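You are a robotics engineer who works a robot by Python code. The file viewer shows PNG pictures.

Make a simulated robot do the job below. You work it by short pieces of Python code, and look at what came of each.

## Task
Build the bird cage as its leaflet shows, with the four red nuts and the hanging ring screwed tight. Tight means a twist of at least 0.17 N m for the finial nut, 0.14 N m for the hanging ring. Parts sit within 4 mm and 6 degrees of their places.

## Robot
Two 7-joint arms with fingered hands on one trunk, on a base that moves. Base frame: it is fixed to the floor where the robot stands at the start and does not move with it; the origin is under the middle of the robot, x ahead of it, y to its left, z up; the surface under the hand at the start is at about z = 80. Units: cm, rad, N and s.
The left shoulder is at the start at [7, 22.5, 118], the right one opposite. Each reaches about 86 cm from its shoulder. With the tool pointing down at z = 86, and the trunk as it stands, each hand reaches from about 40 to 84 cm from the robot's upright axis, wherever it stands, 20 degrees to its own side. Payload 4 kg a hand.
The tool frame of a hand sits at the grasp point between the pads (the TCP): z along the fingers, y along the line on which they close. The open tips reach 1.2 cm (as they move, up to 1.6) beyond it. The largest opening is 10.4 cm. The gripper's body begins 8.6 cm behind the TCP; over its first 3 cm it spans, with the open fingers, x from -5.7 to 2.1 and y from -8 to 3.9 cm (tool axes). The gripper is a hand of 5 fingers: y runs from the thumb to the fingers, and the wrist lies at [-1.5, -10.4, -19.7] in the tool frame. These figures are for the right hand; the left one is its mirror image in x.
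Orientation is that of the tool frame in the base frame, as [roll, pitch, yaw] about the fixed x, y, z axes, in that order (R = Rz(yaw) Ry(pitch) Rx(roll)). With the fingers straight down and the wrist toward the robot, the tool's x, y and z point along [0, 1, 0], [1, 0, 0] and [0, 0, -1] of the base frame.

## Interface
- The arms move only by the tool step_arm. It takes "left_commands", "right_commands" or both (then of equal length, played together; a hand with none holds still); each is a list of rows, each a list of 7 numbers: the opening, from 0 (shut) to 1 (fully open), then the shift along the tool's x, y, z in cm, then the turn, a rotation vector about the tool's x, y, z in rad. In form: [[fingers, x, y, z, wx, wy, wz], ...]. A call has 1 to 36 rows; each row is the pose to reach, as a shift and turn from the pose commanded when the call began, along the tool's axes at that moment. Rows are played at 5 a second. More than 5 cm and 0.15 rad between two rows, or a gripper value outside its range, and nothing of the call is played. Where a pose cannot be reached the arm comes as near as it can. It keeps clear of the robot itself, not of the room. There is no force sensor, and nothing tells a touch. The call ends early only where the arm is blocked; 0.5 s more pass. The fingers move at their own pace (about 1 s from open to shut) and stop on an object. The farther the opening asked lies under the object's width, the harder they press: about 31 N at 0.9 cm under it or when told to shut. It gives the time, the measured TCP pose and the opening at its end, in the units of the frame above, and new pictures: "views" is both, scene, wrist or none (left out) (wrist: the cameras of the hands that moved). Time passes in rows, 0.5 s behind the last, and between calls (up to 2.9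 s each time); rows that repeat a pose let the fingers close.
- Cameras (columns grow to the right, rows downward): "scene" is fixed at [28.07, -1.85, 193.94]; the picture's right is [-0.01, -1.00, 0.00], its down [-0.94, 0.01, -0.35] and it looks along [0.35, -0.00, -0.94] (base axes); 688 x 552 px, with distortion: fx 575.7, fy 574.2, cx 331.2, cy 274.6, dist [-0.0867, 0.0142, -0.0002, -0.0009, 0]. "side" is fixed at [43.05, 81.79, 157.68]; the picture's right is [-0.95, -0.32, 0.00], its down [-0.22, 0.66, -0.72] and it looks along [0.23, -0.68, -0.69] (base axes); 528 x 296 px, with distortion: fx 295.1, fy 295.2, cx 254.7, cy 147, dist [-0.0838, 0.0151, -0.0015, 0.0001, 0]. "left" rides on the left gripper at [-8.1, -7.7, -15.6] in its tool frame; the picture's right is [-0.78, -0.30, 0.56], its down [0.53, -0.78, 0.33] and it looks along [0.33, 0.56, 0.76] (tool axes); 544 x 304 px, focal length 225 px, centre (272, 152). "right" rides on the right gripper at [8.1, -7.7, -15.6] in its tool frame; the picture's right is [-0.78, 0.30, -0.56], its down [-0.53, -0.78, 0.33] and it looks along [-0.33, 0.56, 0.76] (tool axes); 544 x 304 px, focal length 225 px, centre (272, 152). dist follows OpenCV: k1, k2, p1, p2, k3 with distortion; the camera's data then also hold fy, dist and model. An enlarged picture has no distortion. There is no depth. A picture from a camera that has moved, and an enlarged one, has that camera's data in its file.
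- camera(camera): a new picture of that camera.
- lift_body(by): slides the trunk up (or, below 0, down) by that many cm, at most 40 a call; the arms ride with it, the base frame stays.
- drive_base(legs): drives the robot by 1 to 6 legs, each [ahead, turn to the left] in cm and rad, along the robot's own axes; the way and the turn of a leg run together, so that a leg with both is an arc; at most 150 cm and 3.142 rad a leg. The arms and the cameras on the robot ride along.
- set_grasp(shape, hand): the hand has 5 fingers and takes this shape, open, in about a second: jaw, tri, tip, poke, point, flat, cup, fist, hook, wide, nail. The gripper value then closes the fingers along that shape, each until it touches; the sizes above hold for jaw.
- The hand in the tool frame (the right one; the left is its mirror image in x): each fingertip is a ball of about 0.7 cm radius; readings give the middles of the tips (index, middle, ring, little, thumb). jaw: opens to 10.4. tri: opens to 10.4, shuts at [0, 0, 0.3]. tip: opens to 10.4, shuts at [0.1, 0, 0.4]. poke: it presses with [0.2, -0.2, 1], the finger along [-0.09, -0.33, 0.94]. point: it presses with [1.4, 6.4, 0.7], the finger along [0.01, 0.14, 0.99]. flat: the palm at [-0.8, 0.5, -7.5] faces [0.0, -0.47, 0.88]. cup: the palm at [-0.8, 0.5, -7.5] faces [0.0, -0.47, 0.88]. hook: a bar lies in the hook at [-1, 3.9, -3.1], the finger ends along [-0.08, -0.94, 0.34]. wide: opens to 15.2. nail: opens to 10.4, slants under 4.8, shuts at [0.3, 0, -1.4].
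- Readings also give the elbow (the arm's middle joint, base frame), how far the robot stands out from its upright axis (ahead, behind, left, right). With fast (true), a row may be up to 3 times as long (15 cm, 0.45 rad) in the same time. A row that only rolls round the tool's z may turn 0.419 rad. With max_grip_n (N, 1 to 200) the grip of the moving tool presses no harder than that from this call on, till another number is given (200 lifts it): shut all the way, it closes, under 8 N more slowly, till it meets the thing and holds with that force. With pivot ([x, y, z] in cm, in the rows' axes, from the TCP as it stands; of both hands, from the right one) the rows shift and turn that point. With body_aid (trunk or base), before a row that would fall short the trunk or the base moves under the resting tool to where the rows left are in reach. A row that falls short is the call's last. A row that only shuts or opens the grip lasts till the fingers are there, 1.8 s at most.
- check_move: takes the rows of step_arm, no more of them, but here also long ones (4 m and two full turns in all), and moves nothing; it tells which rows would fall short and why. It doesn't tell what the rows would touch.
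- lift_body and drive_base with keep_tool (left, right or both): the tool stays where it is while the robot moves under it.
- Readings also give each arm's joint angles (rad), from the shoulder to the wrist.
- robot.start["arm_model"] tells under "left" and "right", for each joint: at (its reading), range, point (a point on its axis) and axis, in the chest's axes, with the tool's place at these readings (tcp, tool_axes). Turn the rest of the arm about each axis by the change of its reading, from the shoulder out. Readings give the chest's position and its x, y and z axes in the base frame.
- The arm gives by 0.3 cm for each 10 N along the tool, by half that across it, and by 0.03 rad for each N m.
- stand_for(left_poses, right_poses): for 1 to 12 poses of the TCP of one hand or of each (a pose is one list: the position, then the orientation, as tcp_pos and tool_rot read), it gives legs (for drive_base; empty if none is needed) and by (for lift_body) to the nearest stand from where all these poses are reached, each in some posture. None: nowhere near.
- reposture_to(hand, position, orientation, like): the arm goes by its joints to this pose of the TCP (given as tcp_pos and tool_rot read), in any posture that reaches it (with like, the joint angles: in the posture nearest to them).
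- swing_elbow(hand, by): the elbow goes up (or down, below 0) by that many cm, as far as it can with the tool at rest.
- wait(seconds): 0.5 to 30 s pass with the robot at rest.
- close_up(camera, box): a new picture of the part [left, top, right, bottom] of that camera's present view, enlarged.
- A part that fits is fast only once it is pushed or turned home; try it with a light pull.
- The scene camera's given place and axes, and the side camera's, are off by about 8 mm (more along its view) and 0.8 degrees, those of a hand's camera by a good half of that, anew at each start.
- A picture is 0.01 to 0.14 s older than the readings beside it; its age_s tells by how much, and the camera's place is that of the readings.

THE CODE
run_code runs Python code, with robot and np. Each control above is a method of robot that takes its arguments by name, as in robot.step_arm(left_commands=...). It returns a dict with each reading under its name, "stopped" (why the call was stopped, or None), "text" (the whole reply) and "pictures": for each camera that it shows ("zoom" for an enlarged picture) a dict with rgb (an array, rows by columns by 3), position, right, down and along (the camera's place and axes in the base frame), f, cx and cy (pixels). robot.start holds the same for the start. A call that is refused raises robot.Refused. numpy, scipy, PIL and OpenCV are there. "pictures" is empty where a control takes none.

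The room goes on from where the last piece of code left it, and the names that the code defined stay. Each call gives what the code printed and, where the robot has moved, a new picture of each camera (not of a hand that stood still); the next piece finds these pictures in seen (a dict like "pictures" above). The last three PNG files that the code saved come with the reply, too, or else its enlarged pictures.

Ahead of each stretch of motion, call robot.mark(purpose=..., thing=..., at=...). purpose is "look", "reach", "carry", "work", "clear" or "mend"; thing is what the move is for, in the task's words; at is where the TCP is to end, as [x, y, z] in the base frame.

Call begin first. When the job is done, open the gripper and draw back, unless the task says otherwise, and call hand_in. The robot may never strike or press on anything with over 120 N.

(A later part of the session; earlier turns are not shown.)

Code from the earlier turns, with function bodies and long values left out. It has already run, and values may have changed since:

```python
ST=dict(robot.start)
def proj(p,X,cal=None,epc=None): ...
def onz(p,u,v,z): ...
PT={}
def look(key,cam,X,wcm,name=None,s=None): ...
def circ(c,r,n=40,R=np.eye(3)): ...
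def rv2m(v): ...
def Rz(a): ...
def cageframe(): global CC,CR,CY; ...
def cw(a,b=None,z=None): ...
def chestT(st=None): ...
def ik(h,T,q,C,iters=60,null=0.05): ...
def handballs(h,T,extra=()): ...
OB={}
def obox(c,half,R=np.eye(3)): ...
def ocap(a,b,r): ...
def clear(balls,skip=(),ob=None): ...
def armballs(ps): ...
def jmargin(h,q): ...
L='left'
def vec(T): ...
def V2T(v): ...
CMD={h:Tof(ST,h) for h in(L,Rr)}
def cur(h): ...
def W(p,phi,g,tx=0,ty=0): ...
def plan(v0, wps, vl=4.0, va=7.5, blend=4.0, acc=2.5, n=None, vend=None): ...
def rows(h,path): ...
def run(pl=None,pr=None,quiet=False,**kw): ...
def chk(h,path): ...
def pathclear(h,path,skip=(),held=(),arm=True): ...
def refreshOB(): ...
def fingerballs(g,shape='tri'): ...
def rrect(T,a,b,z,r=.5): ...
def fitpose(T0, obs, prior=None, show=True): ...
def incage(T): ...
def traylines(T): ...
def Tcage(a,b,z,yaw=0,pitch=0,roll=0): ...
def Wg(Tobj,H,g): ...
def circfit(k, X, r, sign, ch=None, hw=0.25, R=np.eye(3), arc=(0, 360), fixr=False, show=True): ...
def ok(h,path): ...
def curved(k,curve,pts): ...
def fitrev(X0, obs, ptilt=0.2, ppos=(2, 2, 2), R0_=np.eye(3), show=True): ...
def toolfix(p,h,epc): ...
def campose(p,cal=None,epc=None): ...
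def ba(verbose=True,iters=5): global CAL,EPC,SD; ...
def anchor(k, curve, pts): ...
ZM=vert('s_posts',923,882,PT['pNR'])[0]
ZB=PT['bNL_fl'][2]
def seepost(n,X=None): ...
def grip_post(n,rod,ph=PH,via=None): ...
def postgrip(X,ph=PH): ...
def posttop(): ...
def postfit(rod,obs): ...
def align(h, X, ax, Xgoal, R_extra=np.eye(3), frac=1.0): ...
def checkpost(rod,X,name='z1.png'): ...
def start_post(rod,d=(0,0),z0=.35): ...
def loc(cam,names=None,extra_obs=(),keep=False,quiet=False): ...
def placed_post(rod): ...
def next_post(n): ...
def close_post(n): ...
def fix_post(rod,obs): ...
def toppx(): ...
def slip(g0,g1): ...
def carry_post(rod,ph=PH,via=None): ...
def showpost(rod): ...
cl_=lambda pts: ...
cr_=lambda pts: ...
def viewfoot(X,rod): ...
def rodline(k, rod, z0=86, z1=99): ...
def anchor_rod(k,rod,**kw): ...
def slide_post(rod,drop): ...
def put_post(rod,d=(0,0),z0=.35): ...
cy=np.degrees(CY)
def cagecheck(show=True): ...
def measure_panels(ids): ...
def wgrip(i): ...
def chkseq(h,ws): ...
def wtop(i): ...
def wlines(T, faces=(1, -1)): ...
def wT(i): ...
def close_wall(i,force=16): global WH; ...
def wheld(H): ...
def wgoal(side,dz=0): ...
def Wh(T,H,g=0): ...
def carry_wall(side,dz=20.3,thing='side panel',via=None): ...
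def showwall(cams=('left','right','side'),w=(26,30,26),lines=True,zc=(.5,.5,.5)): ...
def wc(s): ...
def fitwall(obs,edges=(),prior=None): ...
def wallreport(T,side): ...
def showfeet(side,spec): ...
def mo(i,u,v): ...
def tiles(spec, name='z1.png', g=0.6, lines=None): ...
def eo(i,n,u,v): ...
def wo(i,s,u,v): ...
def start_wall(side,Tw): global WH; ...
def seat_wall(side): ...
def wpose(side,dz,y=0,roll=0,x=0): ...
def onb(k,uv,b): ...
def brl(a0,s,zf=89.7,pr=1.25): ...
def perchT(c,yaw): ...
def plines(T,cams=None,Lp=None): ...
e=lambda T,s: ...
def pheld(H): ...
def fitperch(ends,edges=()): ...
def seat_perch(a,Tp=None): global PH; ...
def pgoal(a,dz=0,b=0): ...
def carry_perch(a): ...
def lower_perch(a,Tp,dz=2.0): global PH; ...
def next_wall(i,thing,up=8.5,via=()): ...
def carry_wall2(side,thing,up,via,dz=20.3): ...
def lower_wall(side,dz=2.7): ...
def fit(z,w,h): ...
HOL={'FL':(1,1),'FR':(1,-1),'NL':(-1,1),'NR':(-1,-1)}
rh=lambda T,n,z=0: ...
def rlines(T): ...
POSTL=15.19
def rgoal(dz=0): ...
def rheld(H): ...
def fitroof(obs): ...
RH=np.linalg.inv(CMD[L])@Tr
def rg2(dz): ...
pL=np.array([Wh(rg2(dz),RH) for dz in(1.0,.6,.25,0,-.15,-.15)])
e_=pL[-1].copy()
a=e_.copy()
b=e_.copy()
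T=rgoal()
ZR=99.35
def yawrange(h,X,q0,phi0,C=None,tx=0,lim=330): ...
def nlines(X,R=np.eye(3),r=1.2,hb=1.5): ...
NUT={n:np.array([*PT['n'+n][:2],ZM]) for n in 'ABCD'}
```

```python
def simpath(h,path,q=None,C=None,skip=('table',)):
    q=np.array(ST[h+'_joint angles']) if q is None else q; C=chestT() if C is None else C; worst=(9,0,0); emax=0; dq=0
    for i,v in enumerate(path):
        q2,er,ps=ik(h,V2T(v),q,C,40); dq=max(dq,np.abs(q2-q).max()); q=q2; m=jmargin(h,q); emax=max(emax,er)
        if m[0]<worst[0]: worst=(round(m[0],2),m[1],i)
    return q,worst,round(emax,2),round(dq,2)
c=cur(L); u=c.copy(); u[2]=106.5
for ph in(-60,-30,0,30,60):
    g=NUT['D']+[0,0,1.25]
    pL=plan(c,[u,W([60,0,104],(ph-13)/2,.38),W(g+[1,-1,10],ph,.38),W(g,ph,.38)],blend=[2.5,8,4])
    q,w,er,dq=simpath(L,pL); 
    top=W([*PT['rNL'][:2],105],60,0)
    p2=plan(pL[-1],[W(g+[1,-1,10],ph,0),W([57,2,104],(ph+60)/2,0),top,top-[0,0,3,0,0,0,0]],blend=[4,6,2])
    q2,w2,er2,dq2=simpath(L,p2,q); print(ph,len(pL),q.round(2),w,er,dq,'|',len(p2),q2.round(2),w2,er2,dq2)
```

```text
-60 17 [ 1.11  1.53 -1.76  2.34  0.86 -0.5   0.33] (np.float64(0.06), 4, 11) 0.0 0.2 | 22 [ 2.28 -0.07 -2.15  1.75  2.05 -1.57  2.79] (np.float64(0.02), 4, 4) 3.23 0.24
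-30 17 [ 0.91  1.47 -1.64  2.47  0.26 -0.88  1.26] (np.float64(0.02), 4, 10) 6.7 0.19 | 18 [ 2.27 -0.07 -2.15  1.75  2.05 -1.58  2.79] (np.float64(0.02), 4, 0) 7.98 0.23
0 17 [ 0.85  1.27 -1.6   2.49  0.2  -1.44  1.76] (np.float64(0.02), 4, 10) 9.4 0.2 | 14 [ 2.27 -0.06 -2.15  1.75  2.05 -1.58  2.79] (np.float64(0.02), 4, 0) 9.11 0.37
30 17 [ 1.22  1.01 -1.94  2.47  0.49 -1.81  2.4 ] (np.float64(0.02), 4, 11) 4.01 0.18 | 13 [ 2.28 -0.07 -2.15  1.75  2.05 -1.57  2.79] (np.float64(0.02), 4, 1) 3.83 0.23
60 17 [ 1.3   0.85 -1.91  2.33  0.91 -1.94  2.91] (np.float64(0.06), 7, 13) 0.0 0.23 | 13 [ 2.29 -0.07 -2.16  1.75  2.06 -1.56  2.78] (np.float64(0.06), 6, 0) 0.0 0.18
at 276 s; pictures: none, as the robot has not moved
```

```python
print({k:v for k,v in ST.items() if k not in('text','pictures') and not k.startswith(('left','right'))})
C0=chestT(); B0=np.array([10.8,-1.6,0])
def standC(turn,fwd,up):
    M=np.eye(4); M[:3,:3]=Rz(np.radians(turn)); hd=np.radians(-17.2+turn); M[:3,3]=B0-M[:3,:3]@B0+[fwd*np.cos(hd),fwd*np.sin(hd),up]; return M@C0
import time; t0=time.time()
def yr(X,C,phi0,q0=np.array([1.7,.4,-1.7,1.6,1.2,-1.2,1.2])):
    q=q0
    for it in range(3): q,er,ps=ik(L,V2T(W(X,phi0,0)),q,C)
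    if er>.1: return None
    out=[]
    for sg in(1,-1):
        qq=q.copy(); ph=phi0
        while abs(ph-phi0)<330:
            q2,er,ps=ik(L,V2T(W(X,ph+sg*10,0)),qq,C,30)
            if er>.05 or jmargin(L,q2)[0]<.08 or np.abs(q2-qq).max()>.6: break
            qq=q2; ph+=sg*10
        out.append(ph)
    return out
for turn,fwd,up in [(0,0,8),(-15,0,0),(-15,0,8),(-25,0,0),(-25,0,8),(-35,0,5),(-20,4,8),(-20,0,14)]:
    C=standC(turn,fwd,up); r={n:yr(np.array([*(PT['r'+n][:2] if n!='C' else CC[:2]),101.2 if n!='C' else 103.2]),C,-40) for n in ['NL','FL','FR','NR','C']}
    r2={n:yr(NUT[n]+[0,0,1.25],C,-60,np.array([1.2,1.5,-1.8,2.2,.8,-.6,.4])) for n in 'AD'}
    print((turn,fwd,up),r,r2)
print(time.time()-t0)
```

```text
{'stopped': None, 'time_s': 275.9, 'trunk travel left (down, up)': [-67.1, 26.9], 'robot x, y, heading': [10.58, -1.69, -0.303], 'stands out': [60.2, 27.0, 31.2, 65.3], 'chest position': [10.91, -1.67, 117.58], 'chest axes': [[0.955, -0.2965, -0.0002], [0.2965, 0.955, 0.0002], [0.0001, -0.0003, 1.0]], 'arm_model': {'left': {'at': [1.11247, 0.92834, -0.48939, 1.95774, 1.05976, -1.83225, 0.62204], 'range': [[-1.15192, 2.96706], [-0.40143, 2.56563], [-2.56563, 2.56563], [0.03491, 2.51327], [-2.86234, 2.86234], [-2.00713, 2.00713], [-3.00197, 3.00197]], 'point': [[6.98, 15.49, 0.01], [6.98, 22.49, 0.01], [12.3, 30.42, -2.61], [26.16, 48.35, -7.48], [32.38, 44.04, -0.77], [42.32, 32.17, 13.54], [45.63, 32.17, 9.15]], 'axis': [[0.0, -1.0, 0.0], [0.4423, 0.0, 0.8969], [-0.5373, -0.8007, 0.265], [0.4259, -0.5288, -0.7342], [-0.4713, 0.563, -0.6789], [-0.4654, -0.8126, -0.3508], [-0.6019, 0.0, 0.7986]], 'slides': [False, False, False, False, False, False, False], 'tcp': [52.77, 30.67, -6.18], 'tool_axes': [[0.0, 1.0, 0.0001], [1.0, 0.0, 0.0001], [0.0001, 0.0001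, -1.0]]}, 'right': {'at': [1.51809, 0.75311, -0.97599, 1.84324, -2.02895, 1.76051, -2.24694], 'range': [[-1.15192, 2.96706], [-0.40143, 2.56563], [-2.56563, 2.56563], [0.03491, 2.51327], [-2.86234, 2.86234], [-2.00713, 2.00713], [-3.00197, 3.00197]], 'point': [[6.98, -15.51, 0.01], [6.98, -22.51, 0.01], [14.19, -29.28, -0.37], [32.21, -43.87, -0.2], [37.67, -37.26, 5.18], [45.62, -21.11, 16.15], [48.93, -21.11, 11.76]], 'axis': [[0.0, -1.0, 0.0], [-0.0525, 0.0, -0.9986], [0.7285, -0.6839, -0.0384], [-0.3392, -0.4088, 0.8472], [0.3771, 0.766, 0.5206], [-0.623, 0.6257, -0.4695], [0.6019, 0.0001, -0.7985]], 'slides': [False, False, False, False, False, False, False], 'tcp': [56.07, -19.61, -3.57], 'tool_axes': [[-0.0001, 1.0, 0.0001], [1.0, 0.0001, 0.0002], [0.0002, 0.0001, -1.0]]}}}
(0, 0, 8) {'NL': [50, -260], 'FL': [80, -140], 'FR': [0, -100], 'NR': [10, -180], 'C': [70, -180]} {'A': [-40, -190], 'D': [40, -270]}
(-15, 0, 0) {'NL': [-40, -40], 'FL': [100, -170], 'FR': [50, -130], 'NR': [70, -220], 'C': [90, -200]} {'A': [-40, -200], 'D': [-60, -70]}
(-15, 0, 8) {'NL': [-40, -40], 'FL': [100, -180], 'FR': [50, -130], 'NR': [60, -260], 'C': [70, -230]} {'A': [-40, -190], 'D': [50, -70]}
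(-25, 0, 0) {'NL': None, 'FL': [90, -180], 'FR': [60, -160], 'NR': [60, -260], 'C': [70, -220]} {'A': [10, -190], 'D': [-60, -260]}
(-25, 0, 8) {'NL': None, 'FL': [80, -220], 'FR': [70, -160], 'NR': [50, -270], 'C': [60, -260]} {'A': [0, -320], 'D': [0, -80]}
(-35, 0, 5) {'NL': None, 'FL': [80, -220], 'FR': [80, -180], 'NR': [40, -280], 'C': [50, -260]} {'A': [10, -310], 'D': [-60, -280]}
(-20, 4, 8) {'NL': None, 'FL': [80, -240], 'FR': [80, -180], 'NR': [40, -280], 'C': [50, -260]} {'A': [0, -310], 'D': [-10, -80]}
(-20, 0, 14) {'NL': [-40, -40], 'FL': [90, -220], 'FR': [60, -140], 'NR': [40, -270], 'C': [60, -250]} {'A': [-10, -310], 'D': [70, -80]}
11.900935411453247
at 276 s; pictures: none, as the robot has not moved
```

```python
c=cur(L); u=c.copy(); u[2]=106.3
for ph in(-65,-75,-85):
    g=NUT['D']+[0,0,1.25]
    pL=plan(c,[u,W([61,-2,104.5],-40,.38),W(g+[1.5,-.5,11],ph,.38),W(g+[0,0,4.2],ph,.38),W(g,ph,.38)],blend=[2.5,8,4,1])
    q,w,er,dq=simpath(L,pL); 
    top=W([*PT['rNL'][:2],105],55,0)
    p2=plan(pL[-1],[W(g+[.5,0,6],ph,0),W([62,5,99],-20,0),W([58,-7,105.5],35,0),top,top-[0,0,2,0,0,0,0]],blend=[3,7,5,1.5])
    q2,w2,er2,dq2=simpath(L,p2,q); print(ph,len(pL),q.round(2),w,er,dq,'|',len(p2),q2.round(2),w2,er2,dq2)
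    print(chkseq(L,list(pL[3::3])+[pL[-1]]+list(p2[2::3])+[p2[-1]]+[W([*PT['rNL'][:2],101],a,0) for a in(55,-250)]))
    pathclear(L,np.vstack([pL[3:],p2]),skip=['table','nutD'])
```

```text
-65 17 [ 1.11  1.53 -1.74  2.31  1.03 -0.49  0.11] (np.float64(0.1), 4, 11) 0.0 0.22 | 21 [ 2.26 -0.02 -2.09  1.78  1.98 -1.62  2.75] (np.float64(0.09), 4, 4) 0.0 0.24
left hand would fall short: row 22, 23 (row 22: the arm would meet the robot's body; short by 0.0 cm and 0.838 rad; another posture of the arm reaches the last pose; with body_aid the robot looks for a place from which the rows are in reach)
rows 35 hand (1.5, 'rodNL', 58, 34) arm (13.7, 'nutB', 0, 13) held (99,)
-75 17 [ 1.12  1.52 -1.72  2.26  1.36 -0.51 -0.32] (np.float64(0.15), 4, 10) 0.0 0.28 | 22 [ 2.26 -0.02 -2.09  1.78  1.98 -1.62  2.75] (np.float64(0.12), 4, 5) 0.0 0.26
left hand would fall short: row 22, 23 (row 22: the arm would meet the robot's body; short by 0.0 cm and 0.838 rad; another posture of the arm reaches the last pose; with body_aid the robot looks for a place from which the rows are in reach)
rows 36 hand (1.5, 'rodNL', 58, 35) arm (13.2, 'nutB', 0, 13) held (99,)
-85 18 [ 1.12  1.49 -1.69  2.2   1.61 -0.58 -0.68] (np.float64(0.2), 4, 11) 0.0 0.28 | 23 [ 2.26 -0.02 -2.09  1.78  1.98 -1.62  2.75] (np.float64(0.14), 4, 7) 0.0 0.25
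left hand would fall short: row 22, 23 (row 22: the arm would meet the robot's body; short by 0.0 cm and 0.838 rad; another posture of the arm reaches the last pose; with body_aid the robot looks for a place from which the rows are in reach)
rows 38 hand (1.5, 'rodNL', 58, 37) arm (12.9, 'nutB', 0, 14) held (99,)
at 276 s; pictures: scene, side
```

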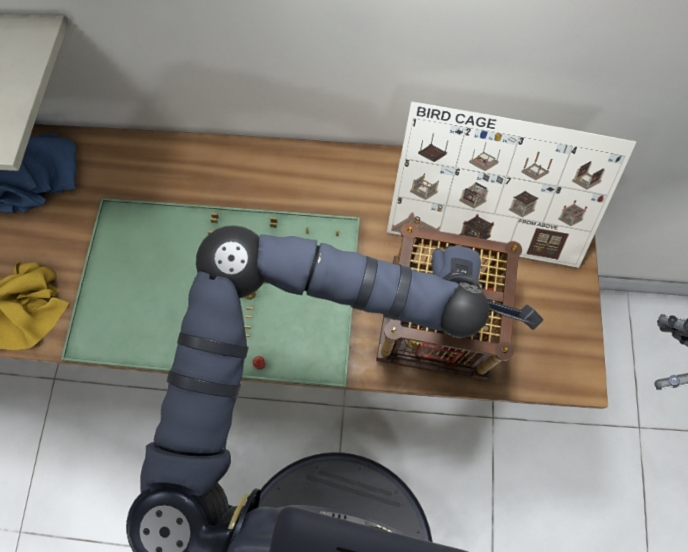

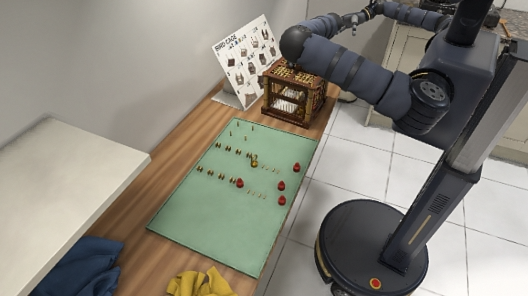

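```python
V_={'A':(0,[(278,338),(341,349),(404,329)]),'B':(1,[(918,331),(978,349),(1041,339)]),'C':(2,[(293,718),(357,719)]),'D':(3,[(964,722),(1030,716)])}
FLAT={}
for n,(i,pts) in V_.items():
    a=[];r=[]
    for u,v in pts:
        X=onz('f%d'%i,*mo(i,u,v),ZM)-NUT[n]; a.append(np.degrees(np.arctan2(X[1],X[0]))); r.append(np.hypot(*X[:2]))
    FLAT[n]=(np.degrees(np.angle(np.mean(np.exp(10j*np.radians(a)))))/10+18)%36; print(n,np.round(a,1),np.round(r,2),'flat normal',round(FLAT[n],1))
def flatphi(n,near): return FLAT[n]+36*round((near-FLAT[n])/36)
print({n:flatphi(n,-75) for n in 'ABCD'})
```

```text
A [ 77.4 113.7 150.7] [1.3  1.3  1.32] flat normal 24.0
B [ 67.5 102.  138.1] [1.32 1.28 1.29] flat normal 12.6
C [ 88.7 123.1] [1.33 1.31] flat normal 33.9
D [ 95.2 131.5] [1.34 1.31] flat normal 5.3
{'A': np.float64(-84.02850402852738), 'B': np.float64(-59.436862225555004), 'C': np.float64(-74.10135558856477), 'D': np.float64(-66.67086508833451)}
at 276 s; pictures: none, as the robot has not moved
```

```python
def nlines(X,R=np.eye(3),r=1.24,hb=1.5): return [circ(X,r,40,R),circ(X+R[:,2]*hb,r,40,R),circ(X+R[:,2]*3.72,.13,12,R)]
ph=flatphi('D',-75); g=NUT['D']+[0,0,1.25]; c=cur(L); u=c.copy(); u[2]=106.3
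pL=plan(c,[u,W([61,-2,104.5],-40,.38),W(g+[2.5,-.5,11],ph,.38),W(g+[0,0,4.0],ph,.38)],blend=[2.5,8,4]); pathclear(L,pL[2:],skip=['table'])
if ok(L,pL):
    robot.mark(purpose='reach',thing='red nut',at=list(map(float,g))); run(pL); loc('right',quiet=True)
    ln=nlines(NUT['D'])+rlines(rgoal(.09))
    tiles([('left',NUT['D']+[0,0,1.6],8),('side',NUT['D']+[0,0,1.6],10),('scene',cw(0,0,ZR+2),7),('right',cw(0,0,ZR+2),8)],lines=ln)
    cagecheck()
```

```text
rows 14 hand (1.5, 'nutD', 58, 13) arm (17.4, 'nutB', 0, 13) held (99,)
left t=279.6 tcp [ 51.59  13.31  86.05 -66.51  -0.15   0.17] err [-0.04  0.09 -0.08 -0.07 -0.22  0.16] open 3.91 elbow [34.87, 48.69, 116.51] q [1.494, 1.6, -1.986, 2.375, 1.223, -0.586, -0.033] chest z 117.44
Traceback (most recent call last):
  File "code155", line 8, in <module>
    tiles([('left',NUT['D']+[0,0,1.6],8),('side',NUT['D']+[0,0,1.6],10),('scene',cw(0,0,ZR+2),7),('right',cw(0,0,ZR+2),8)],lines=ln)
    ~~~~~^^^^^^^^^^^^^^^^^^^^^^^^^^^^^^^^^^^^^^^^^^^^^^^^^^^^^^^^^^^^^^^^^^^^^^^^^^^^^^^^^^^^^^^^^^^^^^^^^^^^^^^^^^^^^^^^^^^^^^^^^^^
  File "code86", line 8, in tiles
    look(k,cam,X,w,s=round(s*8)/8); P[k]['rgb']=gam(P[k]['rgb'],g); im=draw(k,None,lines=lines or []); uv=proj(k,X)
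                                                                       ~~~~^^^^^^^^^^^^^^^^^^^^^^^^^^
  File "code18", line 19, in draw
    im=up(p,p['s']).copy(); R,t=campose(p)
       ~~^^^^^^^^^^
TypeError: 'int' object is not callable
at 280 s; pictures: scene, left, side, 2120_zoom.png, 2121_zoom.png, 2123_zoom.png
```

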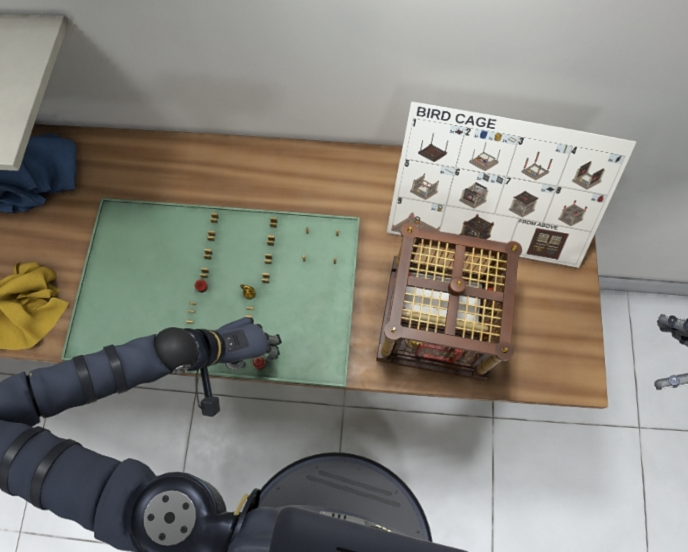

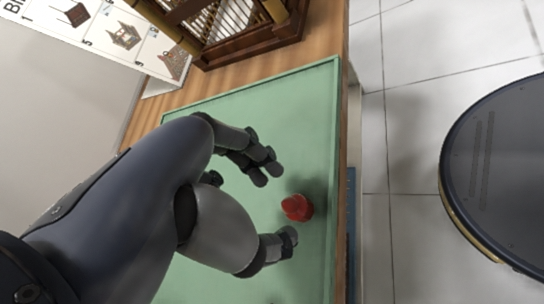

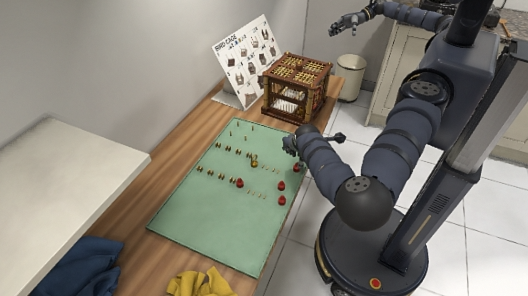

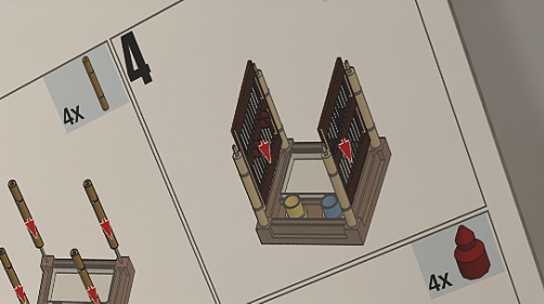

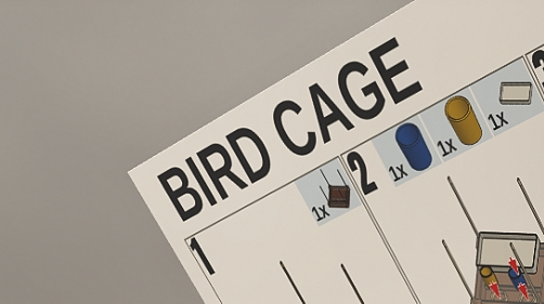

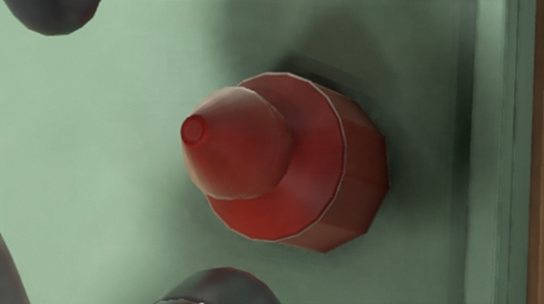

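```python
import linecache,re
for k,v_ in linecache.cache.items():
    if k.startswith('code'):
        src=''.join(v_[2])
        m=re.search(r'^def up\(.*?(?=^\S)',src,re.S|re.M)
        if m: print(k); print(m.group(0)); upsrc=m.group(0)
exec(upsrc)
# find other helper functions that were overwritten by plain names
names=set()
for k,v_ in linecache.cache.items():
    if k.startswith('code'): names|=set(re.findall(r'^def (\w+)\(',''.join(v_[2]),re.M))
print([n for n in names if not callable(globals().get(n))])
loc('left'); ln=nlines(NUT['D'])+rlines(rgoal(.09))
tiles([('left',NUT['D']+[0,0,1.6],8),('side',NUT['D']+[0,0,1.6],10),('scene',cw(0,0,ZR+2),7),('right',cw(0,0,ZR+2),8)],lines=ln)
cagecheck()
```

```text
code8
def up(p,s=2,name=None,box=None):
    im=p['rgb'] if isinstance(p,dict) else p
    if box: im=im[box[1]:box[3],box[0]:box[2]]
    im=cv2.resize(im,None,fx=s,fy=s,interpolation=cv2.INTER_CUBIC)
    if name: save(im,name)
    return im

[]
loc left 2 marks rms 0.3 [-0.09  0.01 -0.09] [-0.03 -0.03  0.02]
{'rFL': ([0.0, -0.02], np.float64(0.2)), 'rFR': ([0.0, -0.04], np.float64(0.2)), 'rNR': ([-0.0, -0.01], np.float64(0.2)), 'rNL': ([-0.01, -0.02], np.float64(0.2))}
at 280 s; pictures: z1.png
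```

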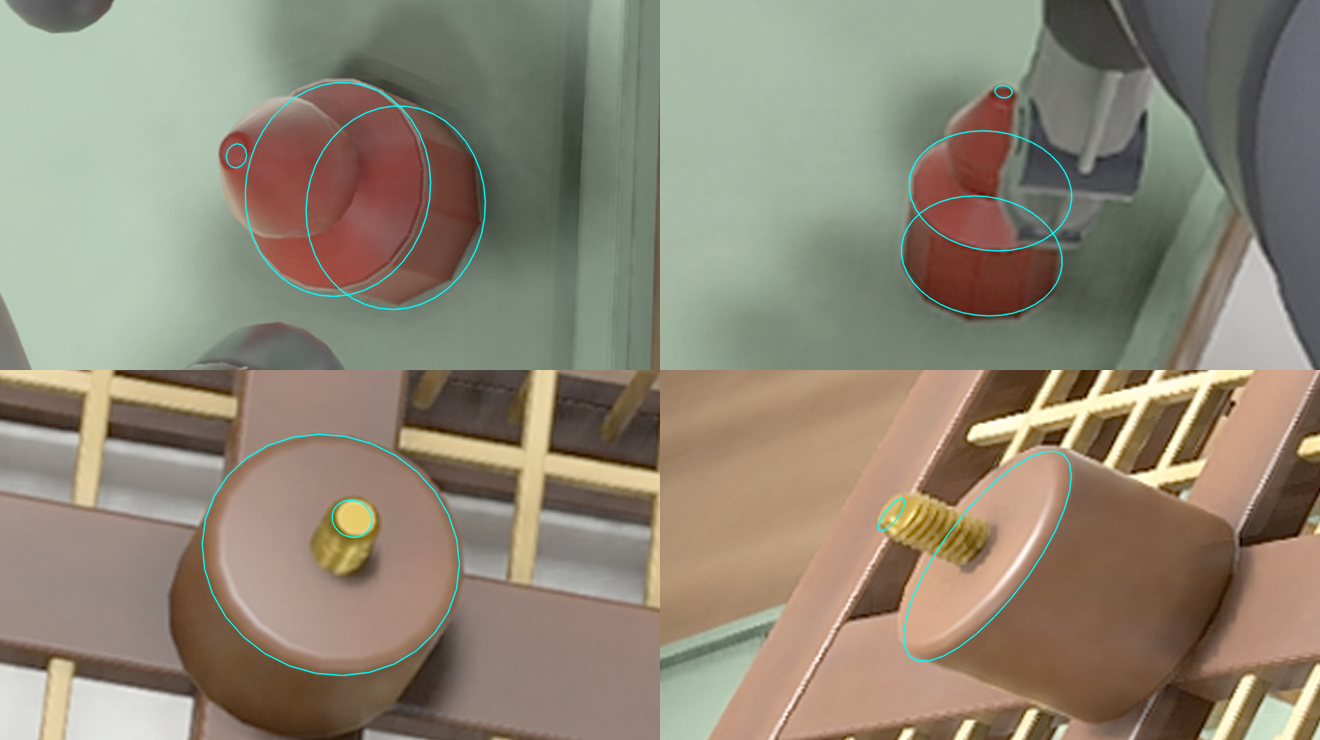

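```python
def nT(X):
    T=np.eye(4); T[:3,3]=X; return T
def close_nut(n,ph,force=12,hz=1.25):
    global NH
    g=NUT[n]+[0,0,hz]+Rz(np.radians(ph))@[.05,0,0]
    pL=plan(cur(L),[W(g,ph,.34)],vl=1.6); pL=np.vstack([pL,W(g,ph,0)])
    run(pL,max_grip_n=force); print(ST['left_fingertips']); NH=np.linalg.inv(CMD[L])@nT(NUT[n]); OB.pop('nut'+n,None)
    return 1.2<ST['left_opening']<2.6
close_nut('D',ph); loc('left',quiet=True)
tiles([('left',NUT['D']+[0,0,1.6],8),('side',NUT['D']+[0,0,1.6],10),('scene',NUT['D']+[0,0,1.6],10)],lines=nlines(NUT['D']))
```

```text
left t=282.3 tcp [ 51.6   13.11  82.12 -66.91  -0.26   0.06] err [-0.05 -0.06 -0.01 -0.22 -0.16 -0.24] open 1.72 elbow [36.92, 48.54, 116.15] q [1.407, 1.529, -2.04, 2.304, 1.082, -0.471, 0.038] chest z 117.44
[[-0.89, 1.41, 0.35], [0.83, 1.59, 0.38], [2.49, -0.7, -5.96], [3.62, -0.71, -6.49], [-0.01, -1.65, 0.25]]
at 282 s; pictures: scene, left, side, z1.png
```

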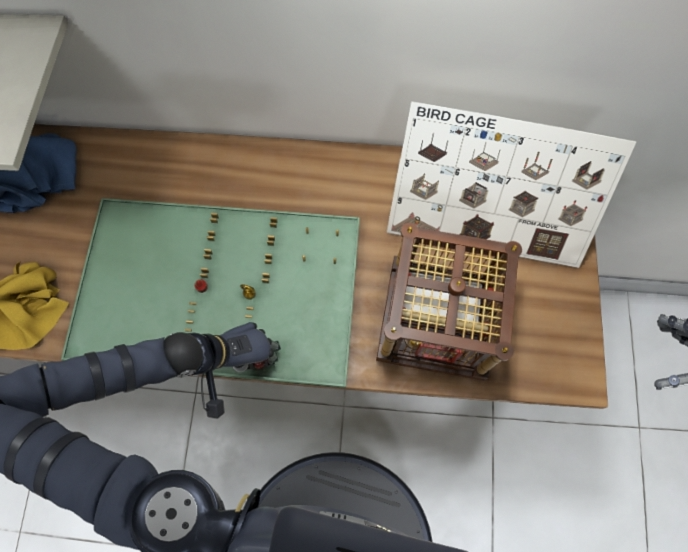

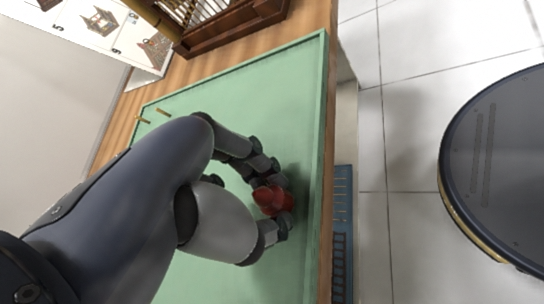

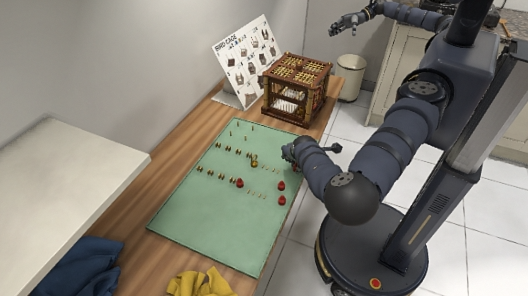

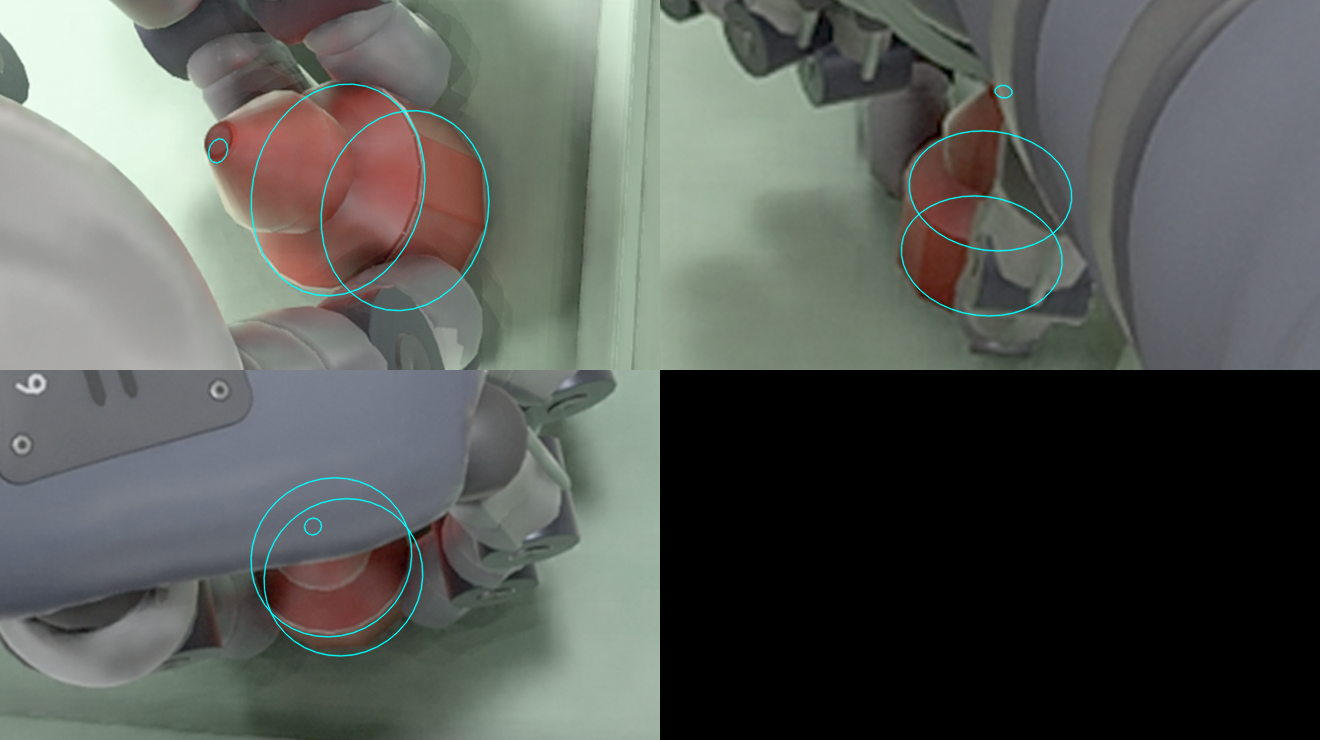

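```python
ROD={n:PT['r'+n].copy() for n in HOL}; ROD['C']=cw(0,0,ZR+3.155)
def nW(X,phi,g=0,H=None):
    # tool pose that puts the held nut's bottom centre at X, its axis upright, with the hand at yaw phi
    H=NH if H is None else H; v=W(X,phi,g); T=V2T(v); ax=T[:3,:3]@H[:3,2]; w=np.cross(ax,[0,0,1]); n_=np.linalg.norm(w)
    R=rv2m(w/max(n_,1e-9)*np.arcsin(min(n_,1)))@T[:3,:3]; T[:3,:3]=R; T[:3,3]=np.array(X)-R@H[:3,3]; o=np.r_[vec(T),g]; o[3]+=360*round((phi-o[3])/360); return o
c=cur(L); v=nW(ROD['NL']+[0,0,.8],55); top=v.copy(); top[2]+=2.2
pL=plan(c,[c+[.5,0,6,0,0,0,0],W([62,5,99],-20,0),W([58,-7,105.5],35,0),top,v],blend=[3,7,5,1.5],vl=3.6); pathclear(L,pL[1:],skip=['table'],held=[(NH[:3,3],1.25)])
if ok(L,pL):
    robot.mark(purpose='carry',thing='red nut',at=list(map(float,nW([*ROD['NL'][:2],ZR],55)[:3]))); run(np.vstack([pL,pL[-1:]])); print(ST['left_fingertips']); loc('left'); loc('right')
    T=CMD[L]@NH; X=T[:3,3]
    tiles([('left',X+[0,0,1],8),('right',X+[0,0,.8],8),('scene',X+[0,0,1],10),('side',X+[0,0,1],12)],lines=nlines(X,T[:3,:3])+[circ(ROD['NL'],.21,20)])
```

```text
rows 20 hand (1.1, 'rodNL', 58, 19) arm (17.0, 'nutB', 0, 0) held (-0.5, 'rodNL', 0, 19)
left t=287.0 tcp [ 53.23 -11.65 102.53  55.07  -0.26   0.23] err [-0.07  0.05 -0.04  0.35  0.04  0.07] open 1.58 elbow [51.71, 8.74, 133.96] q [2.11, 0.044, -1.957, 1.784, 1.855, -1.77, 2.81] chest z 117.57
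[[-0.91, 1.32, 0.38], [0.81, 1.53, 0.44], [2.58, -0.52, -6.46], [3.71, -0.56, -7.05], [-0.01, -1.65, 0.25]]
loc left no marks
loc right 10 marks rms 0.3 [ 0.01 -0.06  0.05] [-0.01  0.06  0.03]
at 287 s; pictures: scene, left, side, z1.png
```

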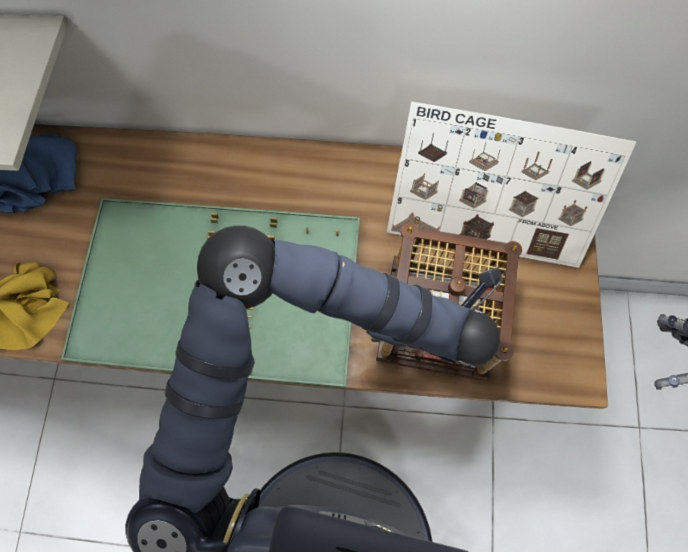

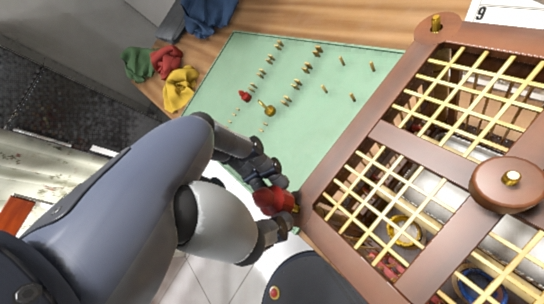

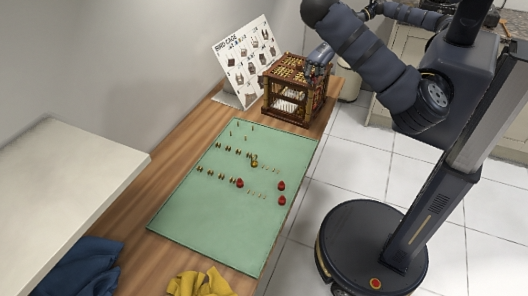

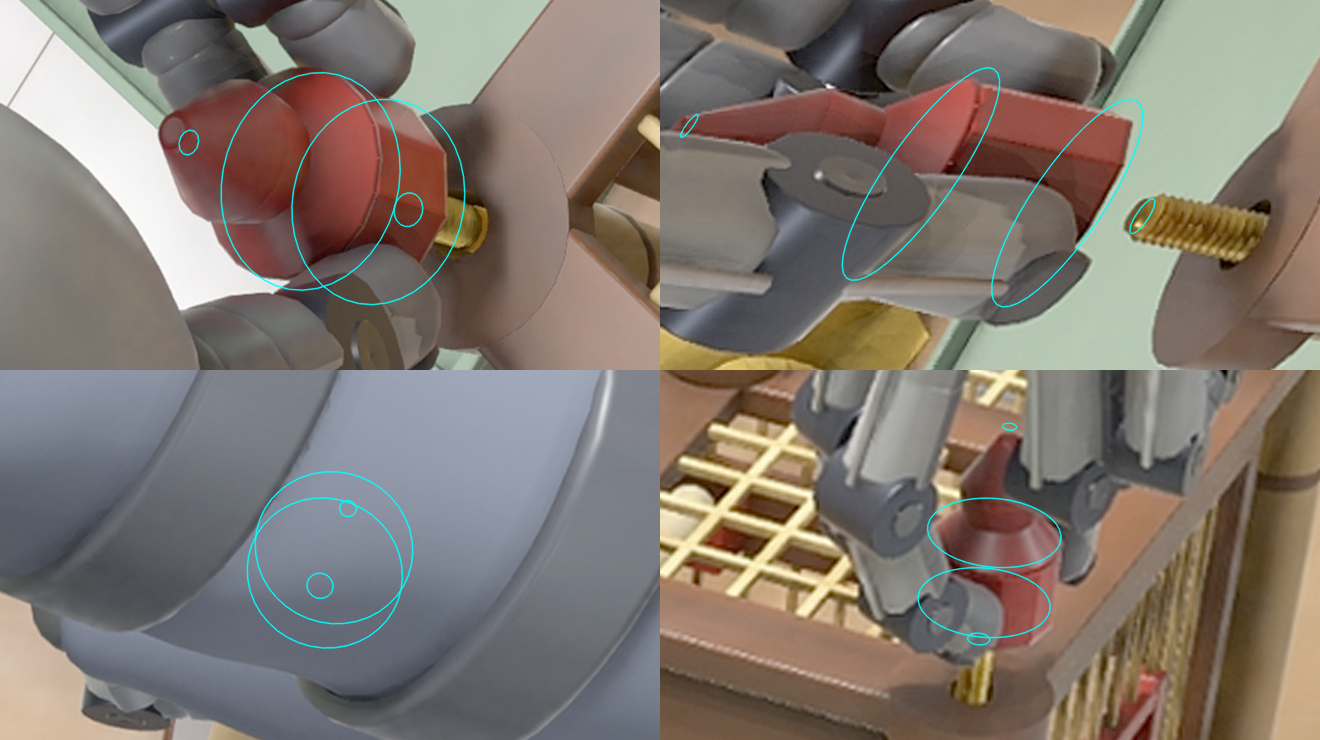

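```python
def rodobs(cam,names,show=False):
    out=[]
    for n in names:
        k='r'+cam+n; 
        try:
            look(k,cam,ROD[n],2.5,s=1); X,r_,uv=circfit(k,ROD[n],.21,-1,hw=.2,show=False); 
            if abs(r_-.205)<.03 and np.linalg.norm(X-ROD[n])<.35: out.append((k,ROD[n],tuple(proj(k,X))))
            print(n,(X-ROD[n]).round(2),round(r_,3),end='; ')
        except Exception as ex: print(n,'x',ex,end='; ')
    print(); return out
ex=rodobs('left',['C','FL'])
loc('left',extra_obs=ex)
m=lambda i,pts:[mo(i,*p) for p in pts]
Xn,Rn=fitrev(X,[('f0',3.72,.001,m(0,[(172,131)])),('f0',1.5,1.24,m(0,[(300,68),(355,98),(382,150),(376,205),(345,252),(280,279),(232,258)])),('f0',0,1.26,m(0,[(418,110),(447,152),(444,225)])),
  ('f1',1.5,1.24,m(1,[(975,82),(972,135),(950,165)])),('f1',0,1.26,m(1,[(1131,122),(1122,168),(1088,232)])),('f1',3.72,.001,m(1,[(680,129)])),('f3',3.72,.001,m(3,[(1008,438)])),('f3',0,1.26,m(3,[(1030,646),(1050,630)]))],ppos=(.3,.3,.3))
print((Xn-ROD['NL']).round(2))
tiles([('left',Xn+[0,0,1],7),('right',Xn+[0,0,1],7),('left',ROD['C'],6),('side',Xn+[0,0,1],10)],lines=nlines(Xn,Rn)+[circ(ROD[n],.21,20) for n in ROD]+[circ(rh(rgoal(.09),'NL'),r,30) for r in(.4375,1.6)])
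```

```text
C [ 0.07 -0.07  0.  ] 0.199; FL [ 0.05 -0.02  0.  ] 0.199; 
loc left 2 marks rms 0.4 [ 0.04 -0.01 -0.16] [-0.06  0.07 -0.02]
fit rms px 3.3 at [ 53.183 -11.425 101.265] axis [0.017 0.021 1.   ] sd [0.013 0.023 0.014 0.012 0.007]
[-0.09  0.31  0.75]
at 287 s; pictures: z1.png
```

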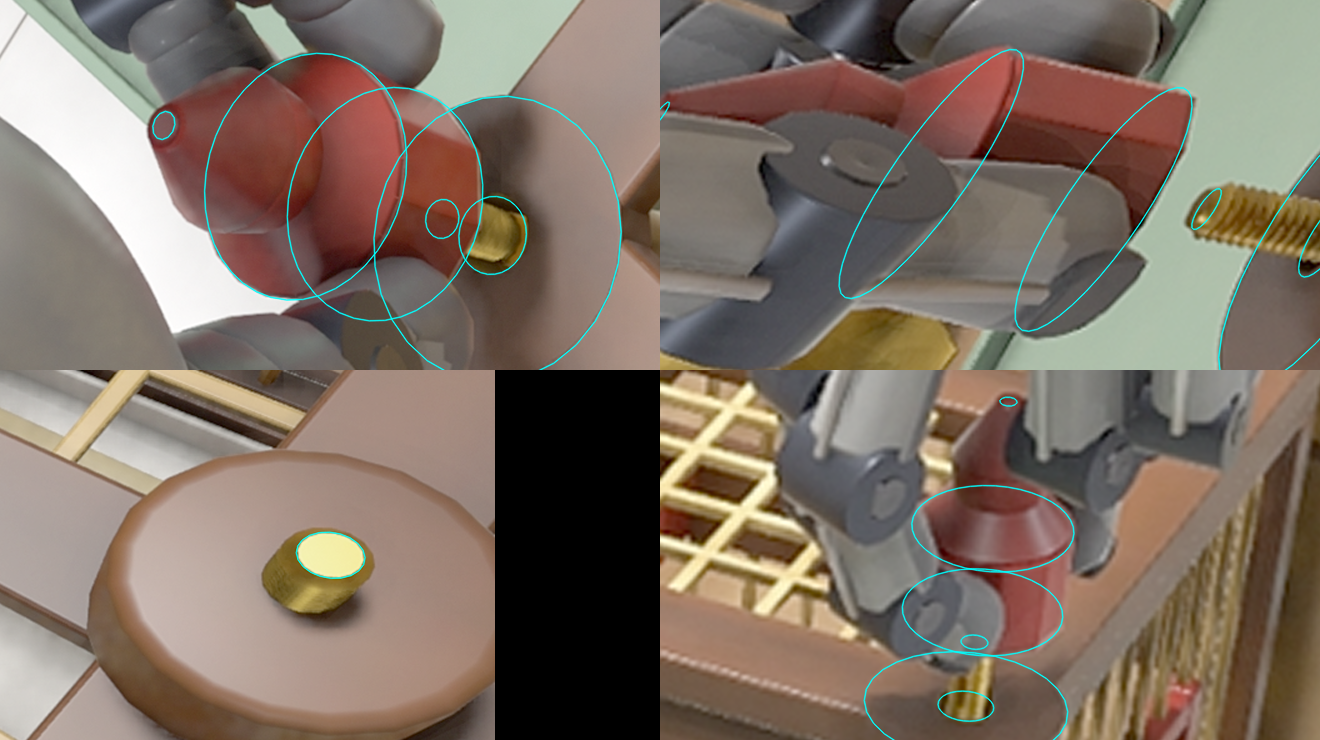

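```python
def setNH(Xn,Rn):
    global NH
    T=np.eye(4); T[:3,:3]=Rn; T[:3,3]=Xn; NH=np.linalg.inv(CMD[L])@T; print('nut in tool',NH[:3,3].round(2),NH[:3,2].round(3))
setNH(Xn,Rn); X0=ROD['NL']; c=cur(L); v=nW(X0+[0,0,.45],55)
pL=np.array([(c+v)/2,v]+[nW(X0+[0,0,dz],55) for dz in(.25,.05,-.12,-.3)]); run(pL); print(ST['left_fingertips'])
ex=rodobs('left',['C','FL']); loc('left',extra_obs=ex); loc('right',quiet=True)
def nutview(n,cams=('left','right'),w=7):
    T=CMD[L]@NH; X=T[:3,3]; tiles([(c_,X+[0,0,1],w if c_ in('left','right') else 10) for c_ in cams],lines=nlines(X,T[:3,:3])+[circ(ROD[n],.21,20)]); return X
X=nutview('NL')
```

```text
nut in tool [0.25 0.16 1.3 ] [-0.002  0.027 -1.   ]
left t=288.6 tcp [ 53.18 -11.99 101.64  55.02  -1.64   0.06] err [-0.19  0.05  0.12  0.18  0.06  0.02] open 1.58 elbow [51.77, 7.78, 133.48] q [2.093, 0.012, -1.974, 1.77, 1.84, -1.77, 2.826] chest z 117.57
[[-0.91, 1.32, 0.38], [0.81, 1.53, 0.44], [2.58, -0.52, -6.46], [3.71, -0.56, -7.05], [-0.01, -1.65, 0.25]]
C [-0.   -0.02  0.  ] 0.199; FL [-0.01  0.01  0.  ] 0.198; 
loc left 2 marks rms 0.2 [ 0.01 -0.01 -0.07] [ 0.    0.02 -0.01]
at 289 s; pictures: scene, left, side, z1.png
```

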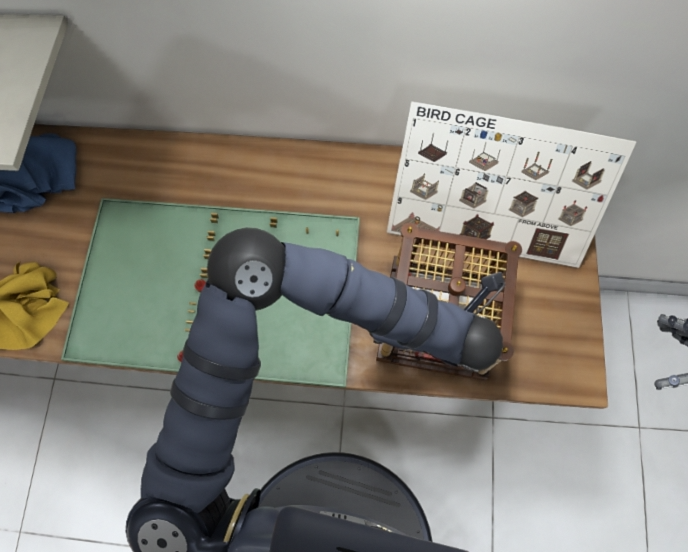

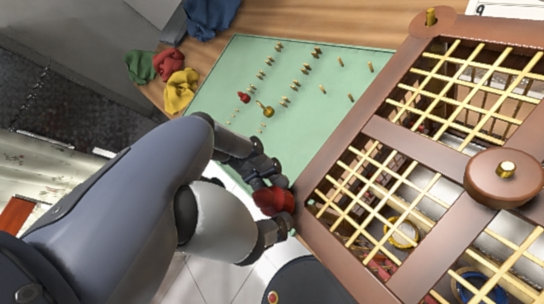

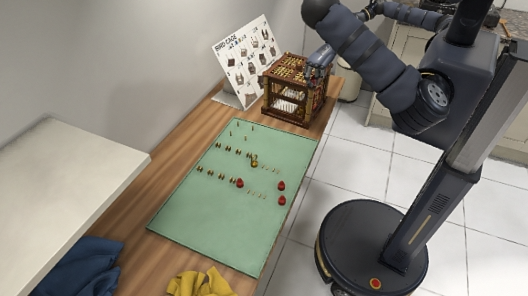

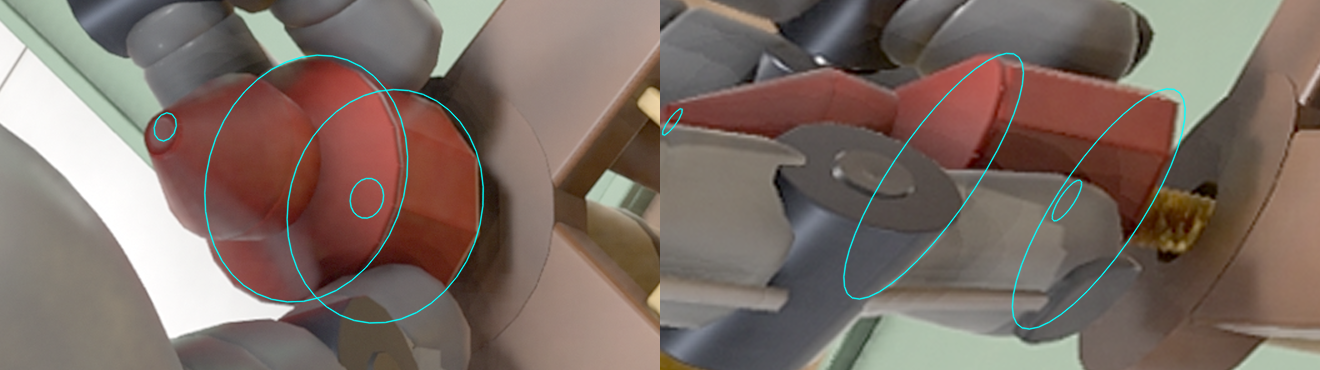

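```python
pts=[nW(X0+[0,0,-.35],a) for a in np.arange(45,-240,-10)]
print(robot.check_move(left_commands=rows(L,pts))['text'].split('\n')[0]); print([round(p[3]) for p in pts])
```

```text
left hand would fall short: row 19, 20, 21, 22, 23, 24, 25, 26, 27, 28, 29 (row 19: the arm would meet the robot's body; short by 0.0 cm and 2.182 rad; another posture of the arm reaches the last pose; with body_aid the robot looks for a place from which the rows are in reach)
[45, 35, 25, 15, 5, -5, -15, -25, -35, -45, -55, -65, -75, -85, -95, -105, -115, -125, -135, -145, -155, -165, -175, -185, -195, -205, -215, -225, -235]
at 289 s; pictures: scene, side
```

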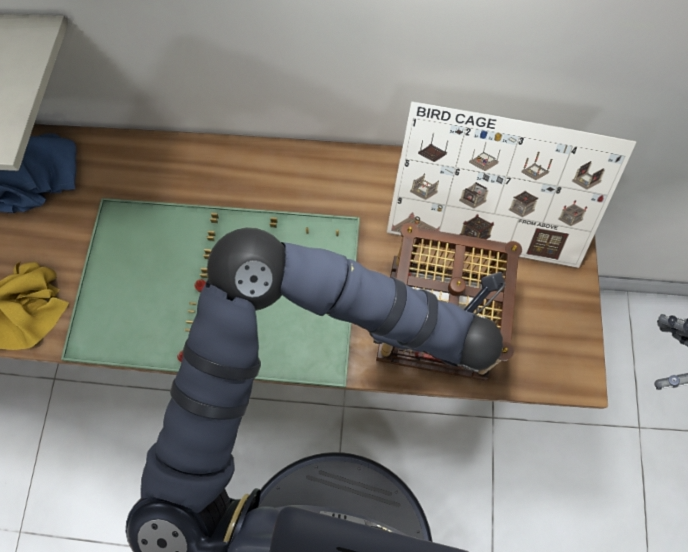

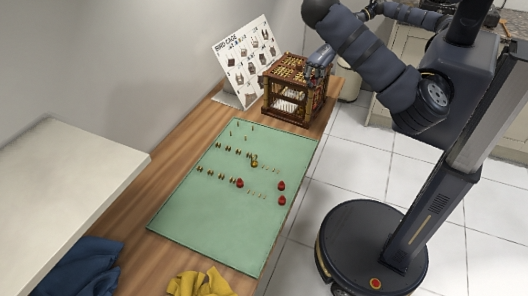

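```python
def angles(a0,a1,vmax=8.3,acc=3):
    N=1
    while True:
        k=np.arange(N)+.5; sp=np.minimum(1,np.minimum((k+.3)/acc,(N-k+.3)/acc))
        if sp.sum()*vmax>=abs(a1-a0): break
        N+=1
    return a0+(a1-a0)*np.cumsum(sp)/sp.sum()
A=angles(55,-122); pL=np.array([nW(X0+[0,0,-.3-.1*(55-a)/177],a) for a in A])
if ok(L,pL):
    robot.mark(purpose='work',thing='red nut',at=list(map(float,pL[-1][:3]))); run(pL); print(ST['left_fingertips'])
    ex=rodobs('left',['C','FL','NR']); loc('left',extra_obs=ex); loc('right',quiet=True); cagecheck()
    X=nutview('NL',('left','right','scene','side'))
```

```text
left t=293.7 tcp [  53.15  -11.6   101.39 -122.03   -1.75   -0.06] err [-0.01 -0.16 -0.03 -0.21  0.09 -0.03] open 1.46 elbow [54.88, 27.69, 123.46] q [1.808, 0.654, -1.766, 1.852, 2.222, -0.965, -0.831] chest z 117.56
[[-0.77, 1.48, 0.39], [1.0, 1.57, 0.38], [2.58, -0.52, -6.46], [3.71, -0.56, -7.05], [0.06, -1.55, 0.32]]
C [-0.15  0.07  0.  ] 0.225; FL [0. 0. 0.] -0.17; NR [-0.06  0.03  0.  ] 0.205; 
loc left 2 marks rms 0.7 [ 0.01 -0.08  0.01] [0.06 0.06 0.06]
{'rFL': ([-0.04, 0.04], np.float64(0.2)), 'rFR': ([-0.02, 0.01], np.float64(0.21)), 'rNR': ([-0.03, 0.02], np.float64(0.2)), 'rNL': ([-0.06, 0.06], np.float64(0.28))}
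at 294 s; pictures: scene, left, side, z1.png
```

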